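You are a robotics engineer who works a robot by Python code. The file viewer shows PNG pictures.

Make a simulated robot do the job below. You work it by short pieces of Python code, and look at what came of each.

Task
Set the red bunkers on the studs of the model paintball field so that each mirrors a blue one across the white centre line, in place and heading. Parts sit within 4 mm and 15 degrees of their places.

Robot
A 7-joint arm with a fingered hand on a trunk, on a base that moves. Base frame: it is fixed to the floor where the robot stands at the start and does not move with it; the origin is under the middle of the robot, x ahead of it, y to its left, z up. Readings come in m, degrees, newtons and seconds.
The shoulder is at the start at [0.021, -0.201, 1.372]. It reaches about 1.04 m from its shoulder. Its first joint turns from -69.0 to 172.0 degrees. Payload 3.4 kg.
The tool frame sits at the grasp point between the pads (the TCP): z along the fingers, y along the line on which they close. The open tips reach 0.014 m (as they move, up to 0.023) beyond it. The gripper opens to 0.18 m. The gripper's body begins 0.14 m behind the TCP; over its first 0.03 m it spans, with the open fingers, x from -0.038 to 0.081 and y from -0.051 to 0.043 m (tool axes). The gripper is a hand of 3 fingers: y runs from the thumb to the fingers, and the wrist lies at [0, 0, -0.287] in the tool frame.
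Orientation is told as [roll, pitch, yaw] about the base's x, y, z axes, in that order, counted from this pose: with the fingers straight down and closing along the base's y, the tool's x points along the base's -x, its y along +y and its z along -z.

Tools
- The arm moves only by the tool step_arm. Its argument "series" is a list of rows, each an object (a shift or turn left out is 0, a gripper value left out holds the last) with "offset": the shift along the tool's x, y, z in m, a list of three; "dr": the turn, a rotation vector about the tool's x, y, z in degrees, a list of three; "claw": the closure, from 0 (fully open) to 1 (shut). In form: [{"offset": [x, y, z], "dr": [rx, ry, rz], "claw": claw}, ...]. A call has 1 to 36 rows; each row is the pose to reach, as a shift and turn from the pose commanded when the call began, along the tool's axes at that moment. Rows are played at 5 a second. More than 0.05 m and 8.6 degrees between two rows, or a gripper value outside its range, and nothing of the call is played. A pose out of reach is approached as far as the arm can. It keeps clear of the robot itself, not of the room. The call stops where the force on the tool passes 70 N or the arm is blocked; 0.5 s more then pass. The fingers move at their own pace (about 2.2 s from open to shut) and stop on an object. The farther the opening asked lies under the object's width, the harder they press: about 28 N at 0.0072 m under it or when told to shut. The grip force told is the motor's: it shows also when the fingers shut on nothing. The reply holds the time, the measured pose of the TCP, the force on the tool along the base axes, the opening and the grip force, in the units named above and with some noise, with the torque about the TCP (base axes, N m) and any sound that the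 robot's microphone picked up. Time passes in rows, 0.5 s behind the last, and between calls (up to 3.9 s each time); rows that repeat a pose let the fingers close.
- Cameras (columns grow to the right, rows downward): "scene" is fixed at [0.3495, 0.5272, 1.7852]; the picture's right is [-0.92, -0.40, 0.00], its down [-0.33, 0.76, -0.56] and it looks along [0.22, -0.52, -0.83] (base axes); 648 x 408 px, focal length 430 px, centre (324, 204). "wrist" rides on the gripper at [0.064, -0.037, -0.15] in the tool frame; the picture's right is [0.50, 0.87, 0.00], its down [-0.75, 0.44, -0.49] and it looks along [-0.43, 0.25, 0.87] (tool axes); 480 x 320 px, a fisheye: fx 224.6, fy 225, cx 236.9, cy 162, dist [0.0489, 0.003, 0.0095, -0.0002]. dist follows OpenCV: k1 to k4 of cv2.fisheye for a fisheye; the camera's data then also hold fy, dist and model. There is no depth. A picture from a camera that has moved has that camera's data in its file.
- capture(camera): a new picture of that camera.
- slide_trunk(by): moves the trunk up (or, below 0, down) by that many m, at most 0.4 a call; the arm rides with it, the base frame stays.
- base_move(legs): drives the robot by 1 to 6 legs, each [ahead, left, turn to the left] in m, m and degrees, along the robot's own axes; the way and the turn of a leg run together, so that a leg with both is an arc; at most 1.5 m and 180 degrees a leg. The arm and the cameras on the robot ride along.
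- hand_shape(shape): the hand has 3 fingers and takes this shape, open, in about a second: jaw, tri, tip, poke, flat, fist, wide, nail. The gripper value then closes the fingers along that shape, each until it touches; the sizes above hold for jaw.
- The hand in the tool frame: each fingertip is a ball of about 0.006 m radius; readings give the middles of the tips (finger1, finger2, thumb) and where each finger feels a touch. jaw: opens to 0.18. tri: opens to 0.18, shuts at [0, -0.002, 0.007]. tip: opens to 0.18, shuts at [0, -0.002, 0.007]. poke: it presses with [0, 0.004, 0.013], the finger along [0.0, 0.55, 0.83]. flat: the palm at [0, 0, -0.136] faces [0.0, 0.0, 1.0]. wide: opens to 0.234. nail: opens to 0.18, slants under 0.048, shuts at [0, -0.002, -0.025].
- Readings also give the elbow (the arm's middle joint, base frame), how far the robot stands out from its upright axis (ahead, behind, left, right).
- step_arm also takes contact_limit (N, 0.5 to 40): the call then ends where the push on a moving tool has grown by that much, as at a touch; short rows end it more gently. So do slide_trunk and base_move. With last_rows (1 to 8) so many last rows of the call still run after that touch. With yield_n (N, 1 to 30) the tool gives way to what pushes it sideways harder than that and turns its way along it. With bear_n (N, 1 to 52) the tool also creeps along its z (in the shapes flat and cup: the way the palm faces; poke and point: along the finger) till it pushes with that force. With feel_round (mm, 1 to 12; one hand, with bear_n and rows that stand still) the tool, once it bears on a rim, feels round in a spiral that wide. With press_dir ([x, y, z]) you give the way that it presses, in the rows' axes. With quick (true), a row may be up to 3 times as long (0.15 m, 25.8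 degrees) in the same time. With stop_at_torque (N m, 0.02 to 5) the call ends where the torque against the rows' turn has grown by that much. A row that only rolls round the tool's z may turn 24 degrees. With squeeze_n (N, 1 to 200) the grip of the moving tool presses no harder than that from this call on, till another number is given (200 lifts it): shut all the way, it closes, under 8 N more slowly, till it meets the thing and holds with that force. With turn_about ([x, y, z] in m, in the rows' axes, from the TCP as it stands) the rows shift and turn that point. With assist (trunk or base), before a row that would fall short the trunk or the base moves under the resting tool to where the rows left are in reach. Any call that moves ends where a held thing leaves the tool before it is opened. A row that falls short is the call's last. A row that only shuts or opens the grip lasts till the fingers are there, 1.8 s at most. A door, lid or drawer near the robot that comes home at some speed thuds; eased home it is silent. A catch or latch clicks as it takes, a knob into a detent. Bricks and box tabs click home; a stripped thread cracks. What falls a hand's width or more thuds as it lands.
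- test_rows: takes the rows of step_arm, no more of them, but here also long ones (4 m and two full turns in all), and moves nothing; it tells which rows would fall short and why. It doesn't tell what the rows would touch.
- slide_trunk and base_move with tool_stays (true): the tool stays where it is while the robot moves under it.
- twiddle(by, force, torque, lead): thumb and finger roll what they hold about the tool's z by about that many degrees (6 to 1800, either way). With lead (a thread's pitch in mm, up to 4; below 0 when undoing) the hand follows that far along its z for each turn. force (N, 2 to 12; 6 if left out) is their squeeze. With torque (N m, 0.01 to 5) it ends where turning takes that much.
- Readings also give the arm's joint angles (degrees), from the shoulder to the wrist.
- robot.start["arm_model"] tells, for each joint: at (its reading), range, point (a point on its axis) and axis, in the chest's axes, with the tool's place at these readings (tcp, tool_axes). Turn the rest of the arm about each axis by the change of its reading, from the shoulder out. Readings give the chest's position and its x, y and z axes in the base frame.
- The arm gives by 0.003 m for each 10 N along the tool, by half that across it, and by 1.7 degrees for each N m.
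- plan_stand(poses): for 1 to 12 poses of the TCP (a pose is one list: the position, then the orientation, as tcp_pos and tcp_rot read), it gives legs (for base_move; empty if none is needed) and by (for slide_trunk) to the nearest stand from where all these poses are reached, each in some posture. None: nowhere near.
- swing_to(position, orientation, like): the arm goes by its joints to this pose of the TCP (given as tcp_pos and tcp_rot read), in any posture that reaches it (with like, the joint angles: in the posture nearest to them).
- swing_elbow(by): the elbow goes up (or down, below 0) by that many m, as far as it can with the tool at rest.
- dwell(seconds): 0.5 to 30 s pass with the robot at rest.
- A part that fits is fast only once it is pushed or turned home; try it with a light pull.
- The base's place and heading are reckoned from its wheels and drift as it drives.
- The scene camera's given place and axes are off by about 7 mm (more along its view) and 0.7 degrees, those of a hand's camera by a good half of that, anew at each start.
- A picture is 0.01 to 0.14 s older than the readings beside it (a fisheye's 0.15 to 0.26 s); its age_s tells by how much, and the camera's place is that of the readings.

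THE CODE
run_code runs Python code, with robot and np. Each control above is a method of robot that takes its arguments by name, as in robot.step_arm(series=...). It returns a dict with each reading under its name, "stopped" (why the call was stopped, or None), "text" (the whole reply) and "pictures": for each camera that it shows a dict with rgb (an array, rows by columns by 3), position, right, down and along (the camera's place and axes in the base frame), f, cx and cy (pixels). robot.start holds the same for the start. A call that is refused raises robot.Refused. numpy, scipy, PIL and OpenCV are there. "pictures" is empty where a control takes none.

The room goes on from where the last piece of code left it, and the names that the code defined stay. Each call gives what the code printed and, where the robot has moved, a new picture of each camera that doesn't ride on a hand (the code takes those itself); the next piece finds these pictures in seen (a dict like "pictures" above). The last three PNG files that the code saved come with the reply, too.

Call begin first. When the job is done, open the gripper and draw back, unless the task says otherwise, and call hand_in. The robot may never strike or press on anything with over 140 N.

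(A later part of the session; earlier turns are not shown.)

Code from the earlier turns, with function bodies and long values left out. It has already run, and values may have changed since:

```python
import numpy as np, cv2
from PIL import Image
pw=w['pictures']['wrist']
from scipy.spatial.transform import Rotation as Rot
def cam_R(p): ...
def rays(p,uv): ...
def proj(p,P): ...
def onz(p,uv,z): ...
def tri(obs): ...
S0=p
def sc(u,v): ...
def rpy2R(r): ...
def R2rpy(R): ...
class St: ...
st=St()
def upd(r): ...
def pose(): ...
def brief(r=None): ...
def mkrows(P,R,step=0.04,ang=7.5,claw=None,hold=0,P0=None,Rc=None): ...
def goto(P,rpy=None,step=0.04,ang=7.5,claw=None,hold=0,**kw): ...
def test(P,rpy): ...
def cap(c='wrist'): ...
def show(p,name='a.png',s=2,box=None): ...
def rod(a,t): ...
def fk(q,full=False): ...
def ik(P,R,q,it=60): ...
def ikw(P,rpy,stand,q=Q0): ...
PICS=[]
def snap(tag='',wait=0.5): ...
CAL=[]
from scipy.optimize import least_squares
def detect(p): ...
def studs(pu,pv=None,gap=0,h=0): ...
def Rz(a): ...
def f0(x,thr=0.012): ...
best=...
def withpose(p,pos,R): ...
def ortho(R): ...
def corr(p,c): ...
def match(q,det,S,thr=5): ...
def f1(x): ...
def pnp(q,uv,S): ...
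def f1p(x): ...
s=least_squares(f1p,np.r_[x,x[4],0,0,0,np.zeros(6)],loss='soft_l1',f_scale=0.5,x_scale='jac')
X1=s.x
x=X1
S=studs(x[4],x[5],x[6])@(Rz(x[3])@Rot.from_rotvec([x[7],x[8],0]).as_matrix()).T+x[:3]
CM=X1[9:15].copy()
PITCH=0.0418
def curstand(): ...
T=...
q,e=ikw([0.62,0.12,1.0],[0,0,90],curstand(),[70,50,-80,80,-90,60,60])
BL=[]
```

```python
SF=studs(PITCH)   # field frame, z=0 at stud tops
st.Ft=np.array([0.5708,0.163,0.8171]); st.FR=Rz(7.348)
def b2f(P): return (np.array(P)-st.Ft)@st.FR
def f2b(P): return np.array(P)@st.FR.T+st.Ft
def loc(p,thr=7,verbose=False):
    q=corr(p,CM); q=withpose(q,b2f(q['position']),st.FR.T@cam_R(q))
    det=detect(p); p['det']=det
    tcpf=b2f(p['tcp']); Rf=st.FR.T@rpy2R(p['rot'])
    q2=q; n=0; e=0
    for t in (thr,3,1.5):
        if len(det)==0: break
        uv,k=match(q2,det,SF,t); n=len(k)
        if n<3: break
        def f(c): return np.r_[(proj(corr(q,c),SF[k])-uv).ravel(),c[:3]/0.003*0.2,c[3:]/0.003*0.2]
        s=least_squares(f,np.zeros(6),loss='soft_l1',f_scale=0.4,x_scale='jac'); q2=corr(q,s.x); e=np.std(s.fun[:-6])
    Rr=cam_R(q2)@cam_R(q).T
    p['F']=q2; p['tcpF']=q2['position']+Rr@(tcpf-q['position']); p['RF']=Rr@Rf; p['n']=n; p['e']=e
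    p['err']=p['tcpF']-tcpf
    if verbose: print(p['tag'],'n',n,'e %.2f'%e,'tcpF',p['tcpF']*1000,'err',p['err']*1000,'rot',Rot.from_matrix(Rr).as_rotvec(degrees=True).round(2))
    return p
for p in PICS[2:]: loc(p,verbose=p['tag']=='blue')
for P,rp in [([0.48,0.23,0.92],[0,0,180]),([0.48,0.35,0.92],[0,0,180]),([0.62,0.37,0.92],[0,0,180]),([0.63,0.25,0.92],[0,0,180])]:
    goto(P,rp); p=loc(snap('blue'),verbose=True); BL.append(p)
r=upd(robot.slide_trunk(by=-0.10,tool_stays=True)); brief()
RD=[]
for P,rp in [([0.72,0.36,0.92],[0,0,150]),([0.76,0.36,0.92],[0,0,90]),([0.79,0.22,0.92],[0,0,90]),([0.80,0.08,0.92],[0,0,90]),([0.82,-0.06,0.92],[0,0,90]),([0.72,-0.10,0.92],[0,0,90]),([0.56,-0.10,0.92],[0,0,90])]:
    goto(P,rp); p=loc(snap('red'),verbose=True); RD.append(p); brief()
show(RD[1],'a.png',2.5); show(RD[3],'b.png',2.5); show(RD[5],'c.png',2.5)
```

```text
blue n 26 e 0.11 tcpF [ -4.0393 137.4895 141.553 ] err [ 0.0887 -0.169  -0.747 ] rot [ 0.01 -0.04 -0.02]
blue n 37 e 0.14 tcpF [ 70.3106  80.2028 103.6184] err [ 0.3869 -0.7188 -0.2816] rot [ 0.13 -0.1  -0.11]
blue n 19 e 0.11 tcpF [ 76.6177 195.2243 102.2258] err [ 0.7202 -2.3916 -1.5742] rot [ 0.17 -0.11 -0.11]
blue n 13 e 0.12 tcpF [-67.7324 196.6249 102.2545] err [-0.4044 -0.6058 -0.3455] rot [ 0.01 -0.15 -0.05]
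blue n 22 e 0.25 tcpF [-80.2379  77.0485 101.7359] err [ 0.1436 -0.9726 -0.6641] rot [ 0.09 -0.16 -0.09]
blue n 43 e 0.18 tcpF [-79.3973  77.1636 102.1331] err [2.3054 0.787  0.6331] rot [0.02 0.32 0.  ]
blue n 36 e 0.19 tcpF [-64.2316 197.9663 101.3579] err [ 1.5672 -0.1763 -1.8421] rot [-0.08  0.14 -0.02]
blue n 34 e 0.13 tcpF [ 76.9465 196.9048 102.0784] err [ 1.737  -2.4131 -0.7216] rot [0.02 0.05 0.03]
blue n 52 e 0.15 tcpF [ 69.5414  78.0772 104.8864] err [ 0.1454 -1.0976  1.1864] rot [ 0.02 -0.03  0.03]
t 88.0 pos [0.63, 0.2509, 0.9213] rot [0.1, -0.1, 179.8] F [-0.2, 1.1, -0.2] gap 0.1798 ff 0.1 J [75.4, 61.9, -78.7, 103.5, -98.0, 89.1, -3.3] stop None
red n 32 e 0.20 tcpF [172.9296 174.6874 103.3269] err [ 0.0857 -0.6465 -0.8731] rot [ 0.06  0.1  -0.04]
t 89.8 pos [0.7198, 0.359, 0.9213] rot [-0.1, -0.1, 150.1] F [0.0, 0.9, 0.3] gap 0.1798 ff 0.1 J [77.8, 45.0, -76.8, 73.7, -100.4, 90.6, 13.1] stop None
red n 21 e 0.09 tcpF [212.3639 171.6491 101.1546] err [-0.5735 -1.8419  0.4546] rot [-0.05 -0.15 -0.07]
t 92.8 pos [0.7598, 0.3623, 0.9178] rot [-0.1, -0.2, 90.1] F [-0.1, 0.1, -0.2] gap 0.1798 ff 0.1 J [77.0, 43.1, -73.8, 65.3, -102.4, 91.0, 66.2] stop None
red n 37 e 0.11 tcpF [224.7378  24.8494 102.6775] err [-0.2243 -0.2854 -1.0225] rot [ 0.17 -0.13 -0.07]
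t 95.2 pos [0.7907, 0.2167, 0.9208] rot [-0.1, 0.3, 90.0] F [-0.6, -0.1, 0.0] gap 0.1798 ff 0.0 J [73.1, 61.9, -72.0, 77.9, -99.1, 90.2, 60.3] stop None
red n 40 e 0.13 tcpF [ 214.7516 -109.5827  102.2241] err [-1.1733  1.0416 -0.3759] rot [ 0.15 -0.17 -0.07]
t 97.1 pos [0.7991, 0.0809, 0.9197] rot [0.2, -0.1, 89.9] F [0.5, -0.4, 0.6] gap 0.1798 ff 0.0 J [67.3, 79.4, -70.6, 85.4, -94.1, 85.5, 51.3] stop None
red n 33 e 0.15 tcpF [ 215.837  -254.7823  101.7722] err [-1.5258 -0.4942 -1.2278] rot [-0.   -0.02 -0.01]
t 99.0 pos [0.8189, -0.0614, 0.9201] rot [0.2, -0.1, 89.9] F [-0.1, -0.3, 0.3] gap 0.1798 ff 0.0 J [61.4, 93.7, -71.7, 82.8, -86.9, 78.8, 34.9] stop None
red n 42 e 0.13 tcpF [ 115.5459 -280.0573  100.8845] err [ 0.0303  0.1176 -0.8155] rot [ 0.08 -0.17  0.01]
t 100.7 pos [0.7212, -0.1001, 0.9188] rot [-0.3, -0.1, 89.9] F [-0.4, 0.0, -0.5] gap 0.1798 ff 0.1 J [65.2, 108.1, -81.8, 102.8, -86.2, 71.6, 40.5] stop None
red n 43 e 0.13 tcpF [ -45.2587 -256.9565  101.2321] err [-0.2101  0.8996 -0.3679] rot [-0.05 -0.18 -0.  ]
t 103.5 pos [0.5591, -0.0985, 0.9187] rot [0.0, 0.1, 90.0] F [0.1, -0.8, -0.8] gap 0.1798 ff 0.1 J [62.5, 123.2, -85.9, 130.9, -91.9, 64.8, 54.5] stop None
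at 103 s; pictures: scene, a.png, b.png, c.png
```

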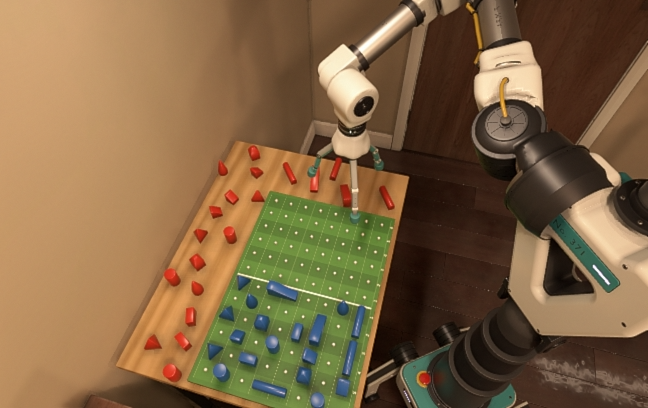

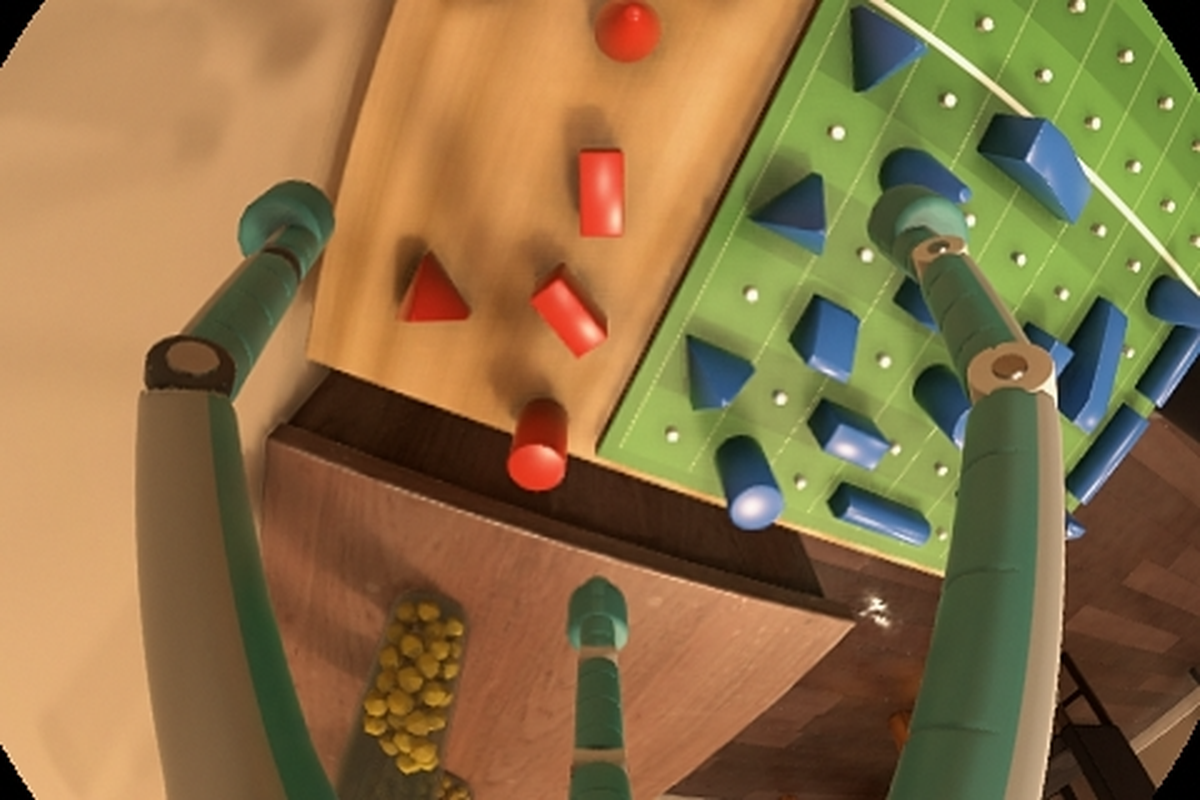

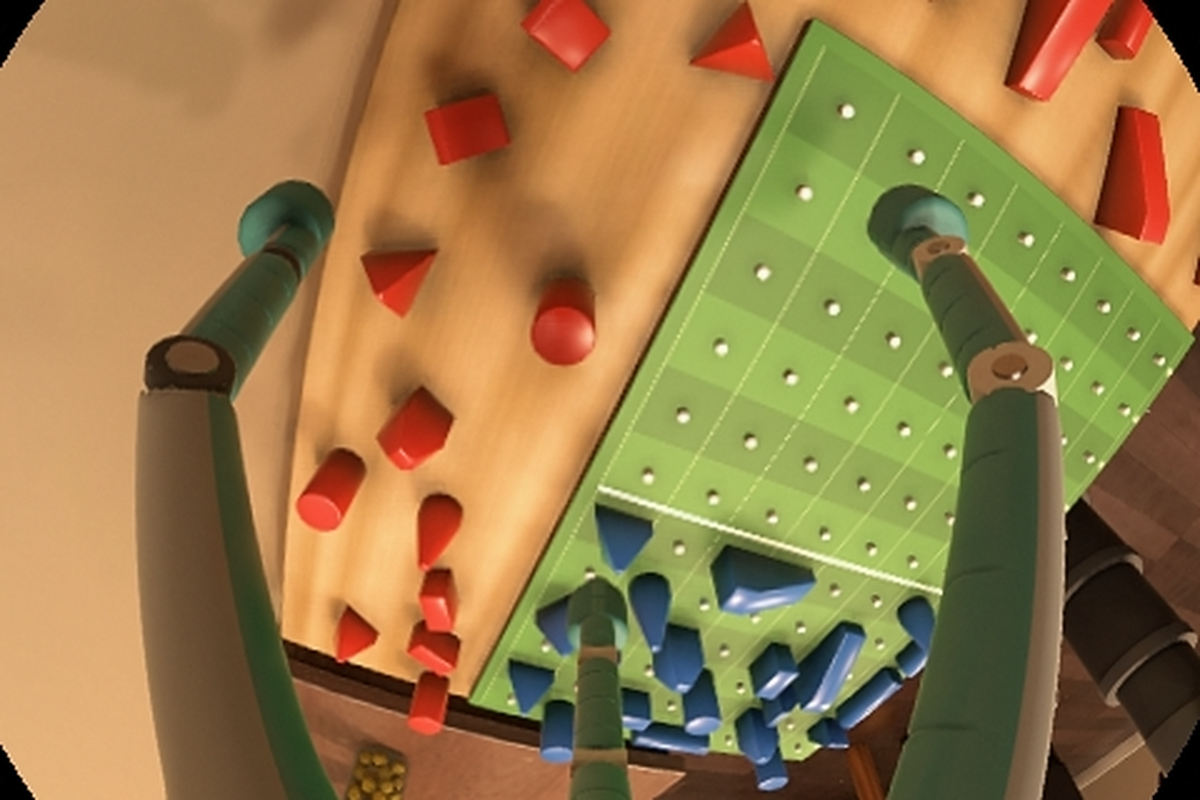

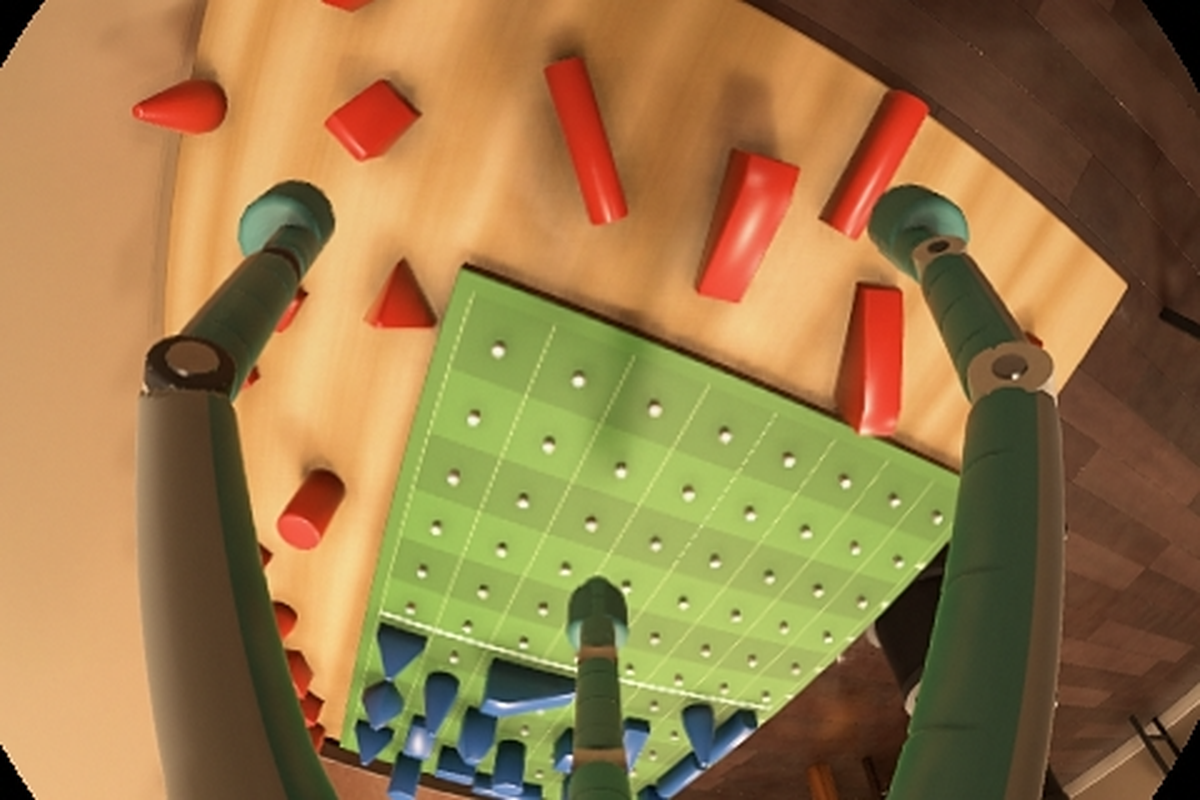

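```python
q=corr(pw,CM)
for uv in [(232,246),(350,292),(440,327),(545,363)]: print(uv,b2f(onz(q,np.array(uv)/2,0.0)[0]))
for uv in [(225,260),(350,306),(440,340),(545,378)]: print(uv,b2f(onz(q,np.array(uv)/2,0.08)[0]))
for uv in [(314,135),(345,139),(390,147),(309,150)]: print(uv,b2f(onz(S0,uv,0.0)[0]))
for P,rp in [([0.56,-0.18,0.92],[0,0,150]),([0.70,-0.18,0.92],[0,0,150]),([0.80,-0.12,0.92],[0,0,150]),([0.80,-0.08,0.92],[0,0,20]),([0.80,0.08,0.92],[0,0,10]),([0.78,0.22,0.92],[0,0,10]),([0.74,0.38,0.92],[0,0,10])]:
    goto(P,rp); p=loc(snap('red'),verbose=True); RD.append(p); brief()
show(RD[-4],'a.png',2.5); show(RD[-3],'b.png',2.5); show(RD[-1],'c.png',2.5)
```

```text
(232, 246) [ 0.3543 -1.1958 -0.8171]
(350, 292) [ 0.3628 -0.7847 -0.8171]
(440, 327) [ 0.3703 -0.48   -0.8171]
(545, 363) [ 0.3642 -0.106  -0.8171]
(225, 260) [ 0.3642 -1.1767 -0.7371]
(350, 306) [ 0.3634 -0.7642 -0.7371]
(440, 340) [ 0.3684 -0.4753 -0.7371]
(545, 378) [ 0.3722 -0.1142 -0.7371]
(314, 135) [ 0.3488 -1.2189 -0.8171]
(345, 139) [ 0.1729 -1.2378 -0.8171]
(390, 147) [-0.0811 -1.2488 -0.8171]
(309, 150) [ 0.3428 -1.1039 -0.8171]
red n 32 e 0.10 tcpF [ -55.5811 -338.4806  104.4188] err [ 0.3613 -0.0561 -0.8812] rot [ 0.11 -0.09  0.04]
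t 106.3 pos [0.5586, -0.1798, 0.9224] rot [-0.1, -0.3, 150.0] F [0.1, 0.9, -0.2] gap 0.1798 ff 0.0 J [64.1, 134.1, -92.6, 125.6, -87.2, 61.2, -24.0] stop None
red n 28 e 0.13 tcpF [  83.0282 -354.5135  104.3928] err [-0.7755  1.1252  1.1928] rot [ 0.16 -0.08 -0.09]
t 108.1 pos [0.6994, -0.179, 0.9203] rot [0.2, 0.2, 150.1] F [-1.1, -1.5, 0.1] gap 0.1798 ff 0.0 J [63.3, 118.2, -85.5, 103.1, -82.2, 67.3, -30.3] stop None
red n 30 e 0.13 tcpF [ 190.6808 -310.6057  104.2376] err [-1.2553  0.9003  0.5376] rot [-0.01  0.05 -0.01]
t 110.8 pos [0.801, -0.1214, 0.9208] rot [0.1, 0.1, 150.2] F [-0.8, 1.0, -0.6] gap 0.1798 ff 0.0 J [63.2, 101.5, -77.4, 85.7, -83.8, 75.3, -30.4] stop None
red n 30 e 0.10 tcpF [ 194.6388 -270.3835  102.4285] err [-2.4034  0.7439 -0.4715] rot [-0.05 -0.21 -0.09]
t 115.4 pos [0.8009, -0.0807, 0.92] rot [0.1, 0.0, 19.8] F [0.2, -0.3, -0.4] gap 0.1798 ff 0.0 J [62.2, 97.8, -74.8, 86.7, -85.6, 76.5, 105.0] stop None
red n 14 e 0.08 tcpF [ 215.2031 -111.1387  102.4691] err [-1.304  -0.3384  0.2691] rot [-0.09 -0.13 -0.14]
t 117.4 pos [0.7997, 0.0808, 0.9193] rot [0.2, -0.2, 10.0] F [0.2, 0.0, -0.4] gap 0.1798 ff 0.1 J [65.4, 79.4, -68.6, 85.5, -94.6, 85.2, 131.1] stop None
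red n 12 e 0.10 tcpF [213.2074  27.7506 102.3161] err [-0.6178 -0.9377 -0.5839] rot [-0.12 -0.15 -0.07]
t 119.3 pos [0.7792, 0.2188, 0.92] rot [0.0, 0.0, 10.1] F [-0.2, -0.2, 0.3] gap 0.1798 ff 0.0 J [72.3, 62.2, -71.2, 79.9, -99.3, 90.2, 141.9] stop None
red n 5 e 0.07 tcpF [194.9542 195.8282 101.9429] err [ 0.296  -0.8914  0.2429] rot [-0.06 -0.05 -0.11]
t 121.4 pos [0.7387, 0.383, 0.9188] rot [0.0, 0.0, 10.0] F [0.1, -0.3, 0.0] gap 0.1798 ff 0.1 J [77.0, 40.5, -73.7, 65.5, -103.0, 91.7, 148.9] stop None
at 121 s; pictures: scene, a.png, b.png, c.png
```

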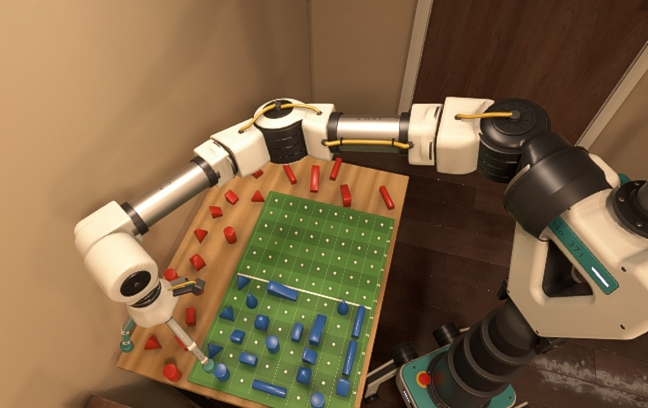

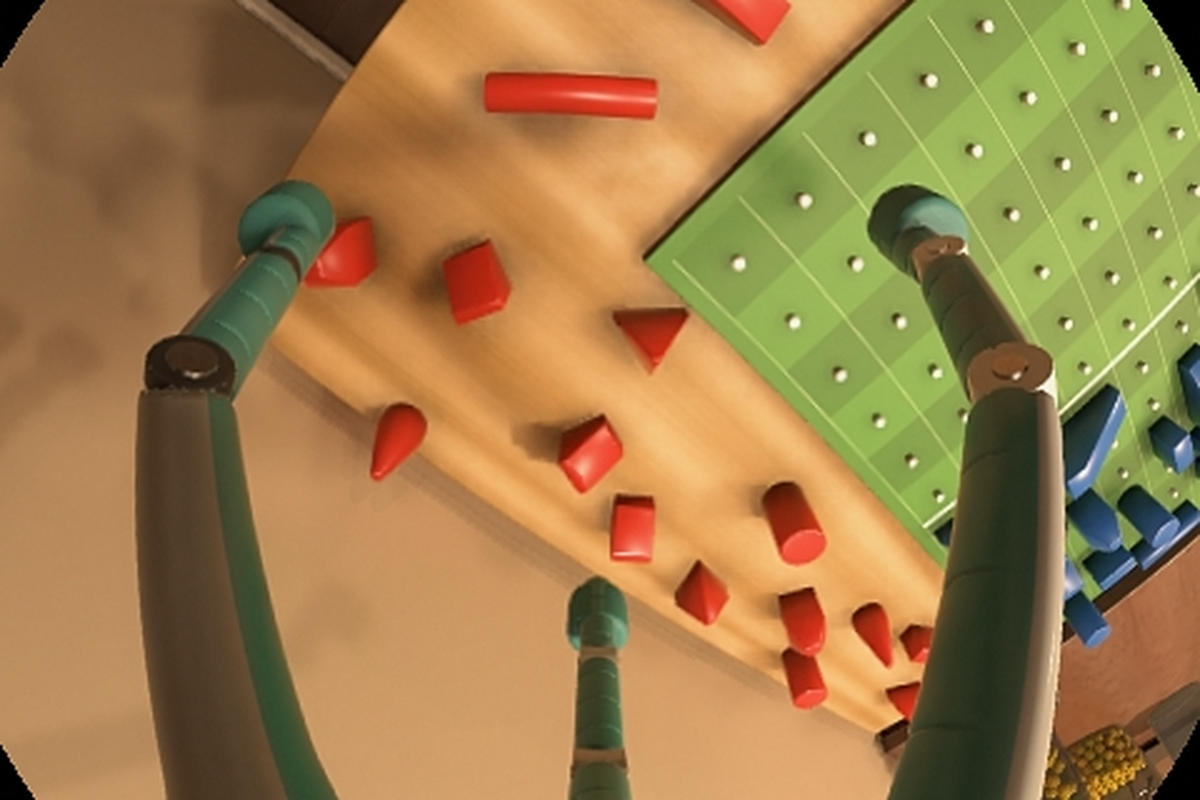

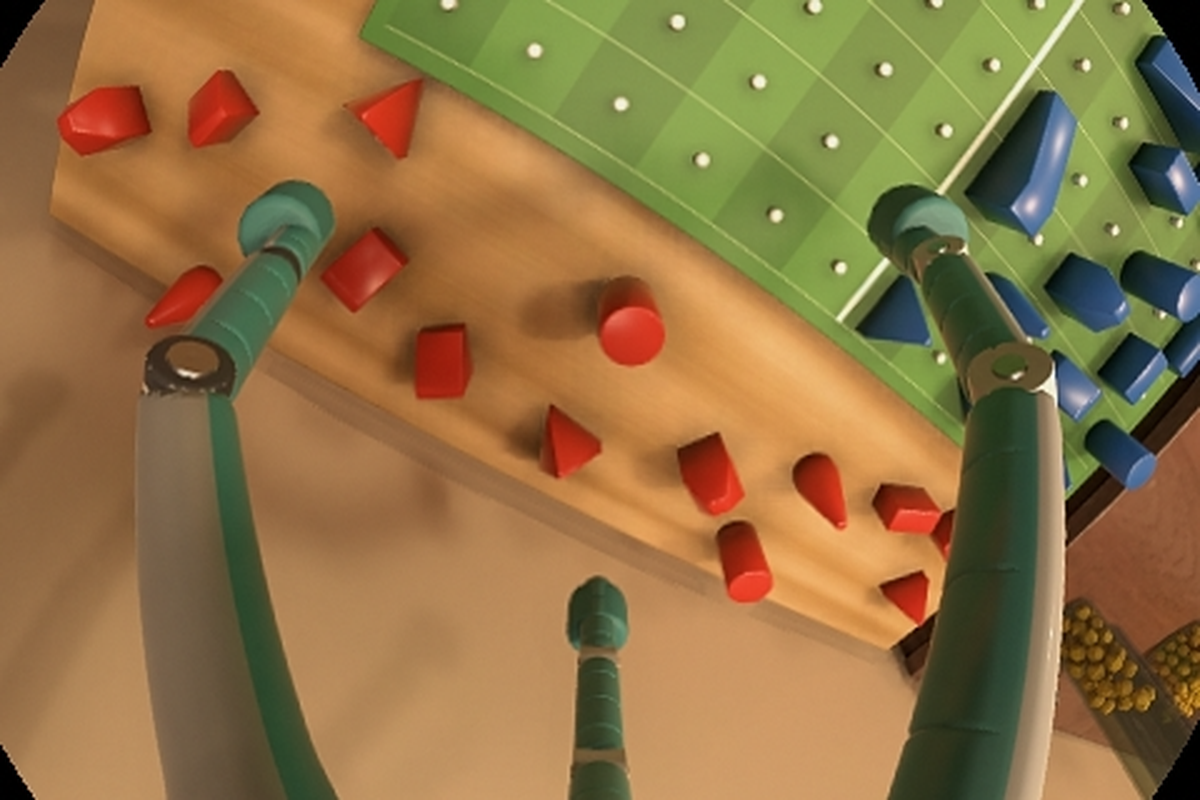

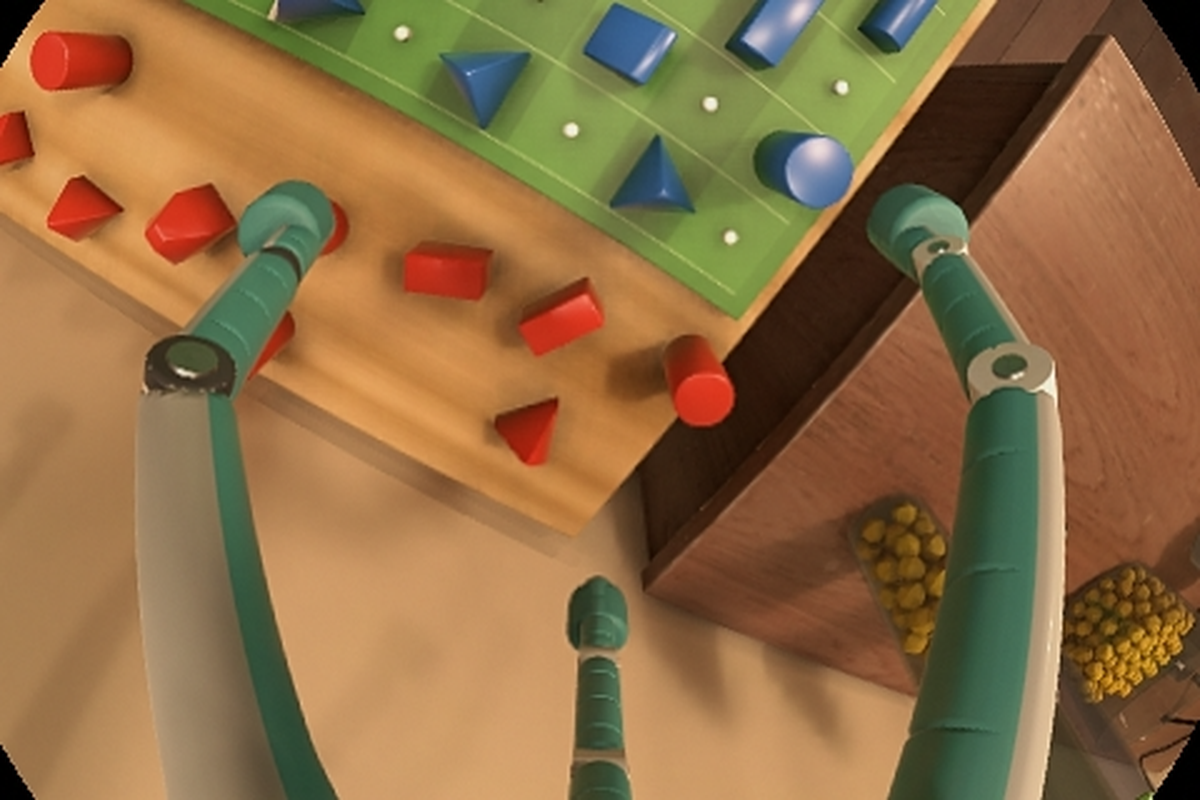

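```python
def px(u,v,s=2.5): return ((u+.5)/s-.5,(v+.5)/s-.5)
# field corner (u+,v-)
print('field corner',tri([(RD[3]['F'],px(812,18)),(RD[5]['F'],px(462,267)),(RD[-4]['F'],px(645,260)),(RD[-3]['F'],px(360,37)),(CAL[1]['F'],px(123,218)),(CAL[4]['F'],px(1029,91))]))
print('field corner2',tri([(RD[1]['F'],px(597,452)),(RD[-1]['F'],px(738,320)),(BL[1]['F'],px(324,484))]))
print('table corner',tri([(RD[1]['F'],px(307,358)),(RD[-1]['F'],px(575,536)),(RD[3]['F'],px(282,640)),(RD[-3]['F'],px(894,648))]))
print('table corner',tri([(RD[5]['F'],px(1128,287)),(CAL[3]['F'],px(1145,457)),(CAL[4]['F'],px(838,685))]))
print('cab corner',tri([(RD[1]['F'],px(265,441)),(RD[-1]['F'],px(644,589))]))
def vview(p,C,half=0.04,N=200):
    q=p['F']; C=np.array(C,float); d=C-q['position']; D=np.linalg.norm(d); a=d/D
    r=np.cross(a,[0,0,1.]); 
    r/=np.linalg.norm(r); dn=np.cross(a,r)
    g=np.linspace(-half,half,N); X,Y=np.meshgrid(g,g)
    P=C+X[...,None]*r+Y[...,None]*dn
    uv=proj(q,P.reshape(-1,3)).reshape(N,N,2).astype(np.float32)
    im=cv2.remap(p['rgb'],uv[...,0],uv[...,1],cv2.INTER_CUBIC)
    return im,(C,r,dn,a,D,half,N,q['position'])
def ortho_view(p,z,ext=(-0.2,0.38,-0.44,0.32),res=0.0006):
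    us=np.arange(ext[0],ext[1],res);vs=np.arange(ext[3],ext[2],-res);U,V=np.meshgrid(us,vs)
    uv=proj(p['F'],np.c_[U.ravel(),V.ravel(),np.full(U.size,z)]).reshape(*U.shape,2).astype(np.float32)
    return cv2.remap(p['rgb'],uv[...,0],uv[...,1],cv2.INTER_CUBIC)
def colmask(rgb,c):
    a=rgb.astype(float);R,G,B=a[...,0],a[...,1],a[...,2]
    if c=='r': return (R>1.25*G+10)&(G<B*1.0+0.17*R)&(R-G>0.3*R)
    return (B>R*1.05)&(B>G*1.02)
m=colmask(RD[3]['rgb'],'r')*1; m2=colmask(RD[3]['rgb'],'b')
show(np.dstack([m*255,0*m,m2*255]).astype(np.uint8),'a.png',2)
for uv in [(563,330),(467,130),(600,150),(450,60),(100,300),(180,500),(565,25),(1040,70)]: print(uv,RD[3]['rgb'][int(uv[1]/2.5),int(uv[0]/2.5)])
```

```text
field corner (array([ 0.1766, -0.2607, -0.0076]), [array([ 0.7, -0.3]), array([-0.3, -0.1]), array([-0.4,  0.1]), array([-0.4, -0.6]), array([0.2, 0.8]), array([-0.9, -0.2])])
field corner2 (array([ 0.1768,  0.2607, -0.01  ]), [array([-0.6, -0. ]), array([-0.5, -0.7]), array([0.1, 0.6])])
table corner (array([ 0.3431,  0.2714, -0.0154]), [array([0.9, 0.4]), array([0.4, 0.3]), array([0.7, 0.4]), array([-1.4,  0.7])])
table corner (array([-0.1857, -0.4209, -0.0168]), [array([-0.3, -0.2]), array([0.1, 0. ]), array([-0.1,  0.2])])
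cab corner (array([ 0.3661,  0.342 , -0.0209]), [array([ 0.9, -1. ]), array([0.4, 1.1])])
(563, 330) [196  58  39]
(467, 130) [137  25   9]
(600, 150) [216 150  83]
(450, 60) [117  65  27]
(100, 300) [202 155 103]
(180, 500) [101  75  48]
(565, 25) [209  69  47]
(1040, 70) [244 149 120]
at 121 s; pictures: a.png
```

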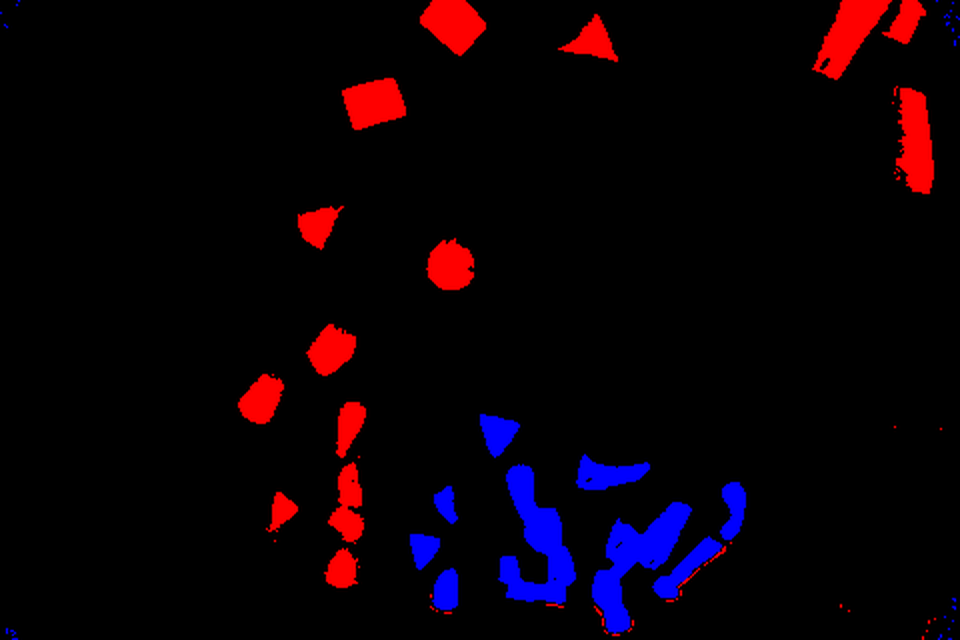

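```python
ZB=-0.007; ZT=-0.0165
ext=(-0.2,0.38,-0.44,0.30);res=0.0006
us=np.arange(ext[0],ext[1],res);vs=np.arange(ext[3],ext[2],-res);U,V=np.meshgrid(us,vs)
Z=np.where((abs(U)<0.1767)&(abs(V)<0.2607),ZB,ZT)
def fingermask(p):
    m=np.zeros((320,480),np.uint8)
    if p['gap']>0.17:
        polys=[[(230,200),(290,170),(340,200),(335,260),(250,400),(260,600),(350,800),(150,800),(120,400),(135,340),(180,320),(235,255)],[(555,600),(597,565),(640,600),(640,800),(560,800)],[(855,215),(910,175),(975,215),(985,260),(1065,350),(1075,600),(1035,800),(875,800),(960,420),(900,285),(860,255)]]
    else:
        polys=[[(425,290),(490,270),(545,300),(540,350),(310,440),(365,800),(180,800),(180,560),(205,360),(260,335),(425,315)],[(552,450),(597,420),(642,450),(642,800),(555,800)],[(655,300),(690,270),(760,265),(830,295),(980,355),(1020,600),(1020,800),(860,800),(885,440),(760,365),(665,360)]]
    for P in polys: cv2.fillPoly(m,[(np.array(P)/2.5).astype(np.int32)],1)
    yy,xx=np.mgrid[:320,:480]; m[np.hypot(xx-237,yy-162)>262]=1
    return m>0
def plan(pics,name='a.png'):
    G=np.c_[U.ravel(),V.ravel(),Z.ravel()]
    bw=np.full(U.shape,1e9);out=np.zeros(U.shape+(3,),np.uint8)
    for p in pics:
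        uv=proj(p['F'],G).reshape(*U.shape,2).astype(np.float32)
        im=cv2.remap(p['rgb'],uv[...,0],uv[...,1],cv2.INTER_CUBIC)
        fm=cv2.remap(fingermask(p).astype(np.uint8),uv[...,0],uv[...,1],cv2.INTER_NEAREST,borderValue=1)>0
        c=p['F']['position'];w=np.hypot(U-c[0],V-c[1])/c[2]+fm*1e9
        k=w<bw;out[k]=im[k];bw[k]=w[k]
    for i in range(8): cv2.putText(out,str(i),(int(((i-3.5)*PITCH-ext[0])/res)-6,30),0,0.8,(255,255,255),2)
    for j in range(12): cv2.putText(out,str(j),(2,int((ext[3]-(j-5.5)*PITCH)/res)+6),0,0.7,(255,255,255),2)
    for s in SF: cv2.circle(out,(int((s[0]-ext[0])/res),int((ext[3]-s[1])/res)),2,(255,255,0),-1)
    Image.fromarray(out).save(name)
plan(BL+RD+CAL[:8])
```

```text
at 121 s; pictures: a.png
```

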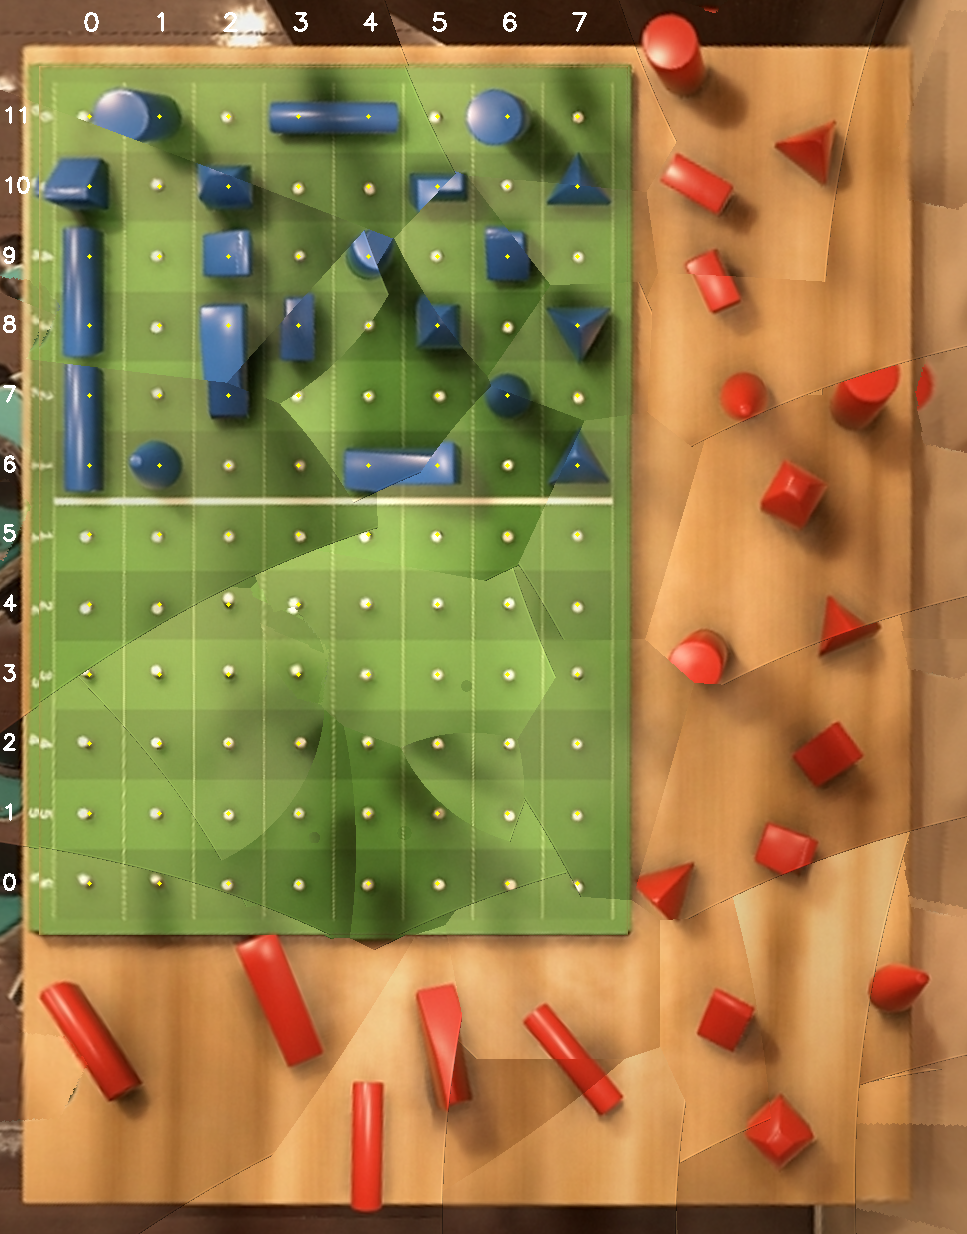

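```python
def G2(i,j): return np.array([(i-3.5)*PITCH,(j-5.5)*PITCH])
def pl(x,y): return np.array([ext[0]+x*res,ext[3]-y*res])
BLUE={'can1':(1,11),'can2':(6,11),'can3':(4,9),'snk1':(3.5,11),'snk2':(0,8.5),'snk3':(0,6.5),'cak1':(0,10),'cak2':(2,9),'cak3':(6,9),'tem1':(2,10),'tem2':(5,8),'brk1':(5,10),'brk2':(3,8),'dor1':(7,10),'dor2':(7,8),'dor3':(7,6),'wng1':(2,7.5),'wng2':(4.5,6),'con1':(1,6),'con2':(6,7)}
REDP={'canA':(682,73),'canB':(858,405),'canC':(705,653),'snkA':(95,1042),'snkB':(367,1143),'snkC':(575,1060),'cakA':(828,755),'cakB':(785,848),'cakC':(726,1020),'temA':(793,494),'temB':(780,1130),'brkA':(698,185),'brkB':(712,281),'dorA':(812,152),'dorB':(843,626),'dorC':(668,888),'wngA':(281,1002),'wngB':(444,1048),'conA':(744,396),'conB':(893,990)}
def sheet(items,name,pics,half=0.035,N=150,k=8):
    rows=[]
    for nm,C in items:
        c=[]
        for p in pics:
            if 'F' not in p: continue
            uv=proj(p['F'],C)[0]
            if not(12<uv[0]<468 and 12<uv[1]<308): continue
            if fingermask(p)[max(0,int(uv[1])-9):int(uv[1])+9,max(0,int(uv[0])-9):int(uv[0])+9].any(): continue
            d=p['F']['position']-C; c.append((np.linalg.norm(d),np.degrees(np.arctan2(d[1],d[0])),np.degrees(np.arctan2(d[2],np.hypot(d[0],d[1]))),p))
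        c.sort(key=lambda t:t[0]); c=c[:k+6]; c.sort(key=lambda t:t[2]); 
        if len(c)>k: c=[c[i] for i in np.linspace(0,len(c)-1,k).round().astype(int)]
        c.sort(key=lambda t:t[1])
        ims=[]
        for D,az,el,p in c:
            im=vview(p,C,half,N)[0].copy(); cv2.putText(im,'%s a%d e%d'%(nm,az,el),(2,12),0,0.42,(255,255,255),1); ims.append(im)
        while len(ims)<k: ims.append(np.zeros((N,N,3),np.uint8))
        rows.append(np.hstack(ims))
    Image.fromarray(np.vstack(rows)).save(name)
sheet([(n,np.r_[G2(*BLUE[n]),ZB+0.015]) for n in ['cak1','cak2','cak3']]+[(n,np.r_[pl(*REDP[n]),ZT+0.015]) for n in ['cakA','cakB','cakC']],'a.png',PICS,0.03,180)
sheet([(n,np.r_[G2(*BLUE[n]),ZB+0.02]) for n in ['tem1','brk1','dor3']]+[(n,np.r_[pl(*REDP[n]),ZT+0.02]) for n in ['temA','temB','brkB','dorC']],'b.png',PICS,0.035,180)
sheet([(n,np.r_[G2(*BLUE[n]),ZB+0.015]) for n in ['wng2','snk3']]+[(n,np.r_[pl(*REDP[n]),ZT+0.015]) for n in ['wngA','wngB','snkC','conA','canC']],'c.png',PICS,0.048,180)
```

```text
at 121 s; pictures: a.png, b.png, c.png
```

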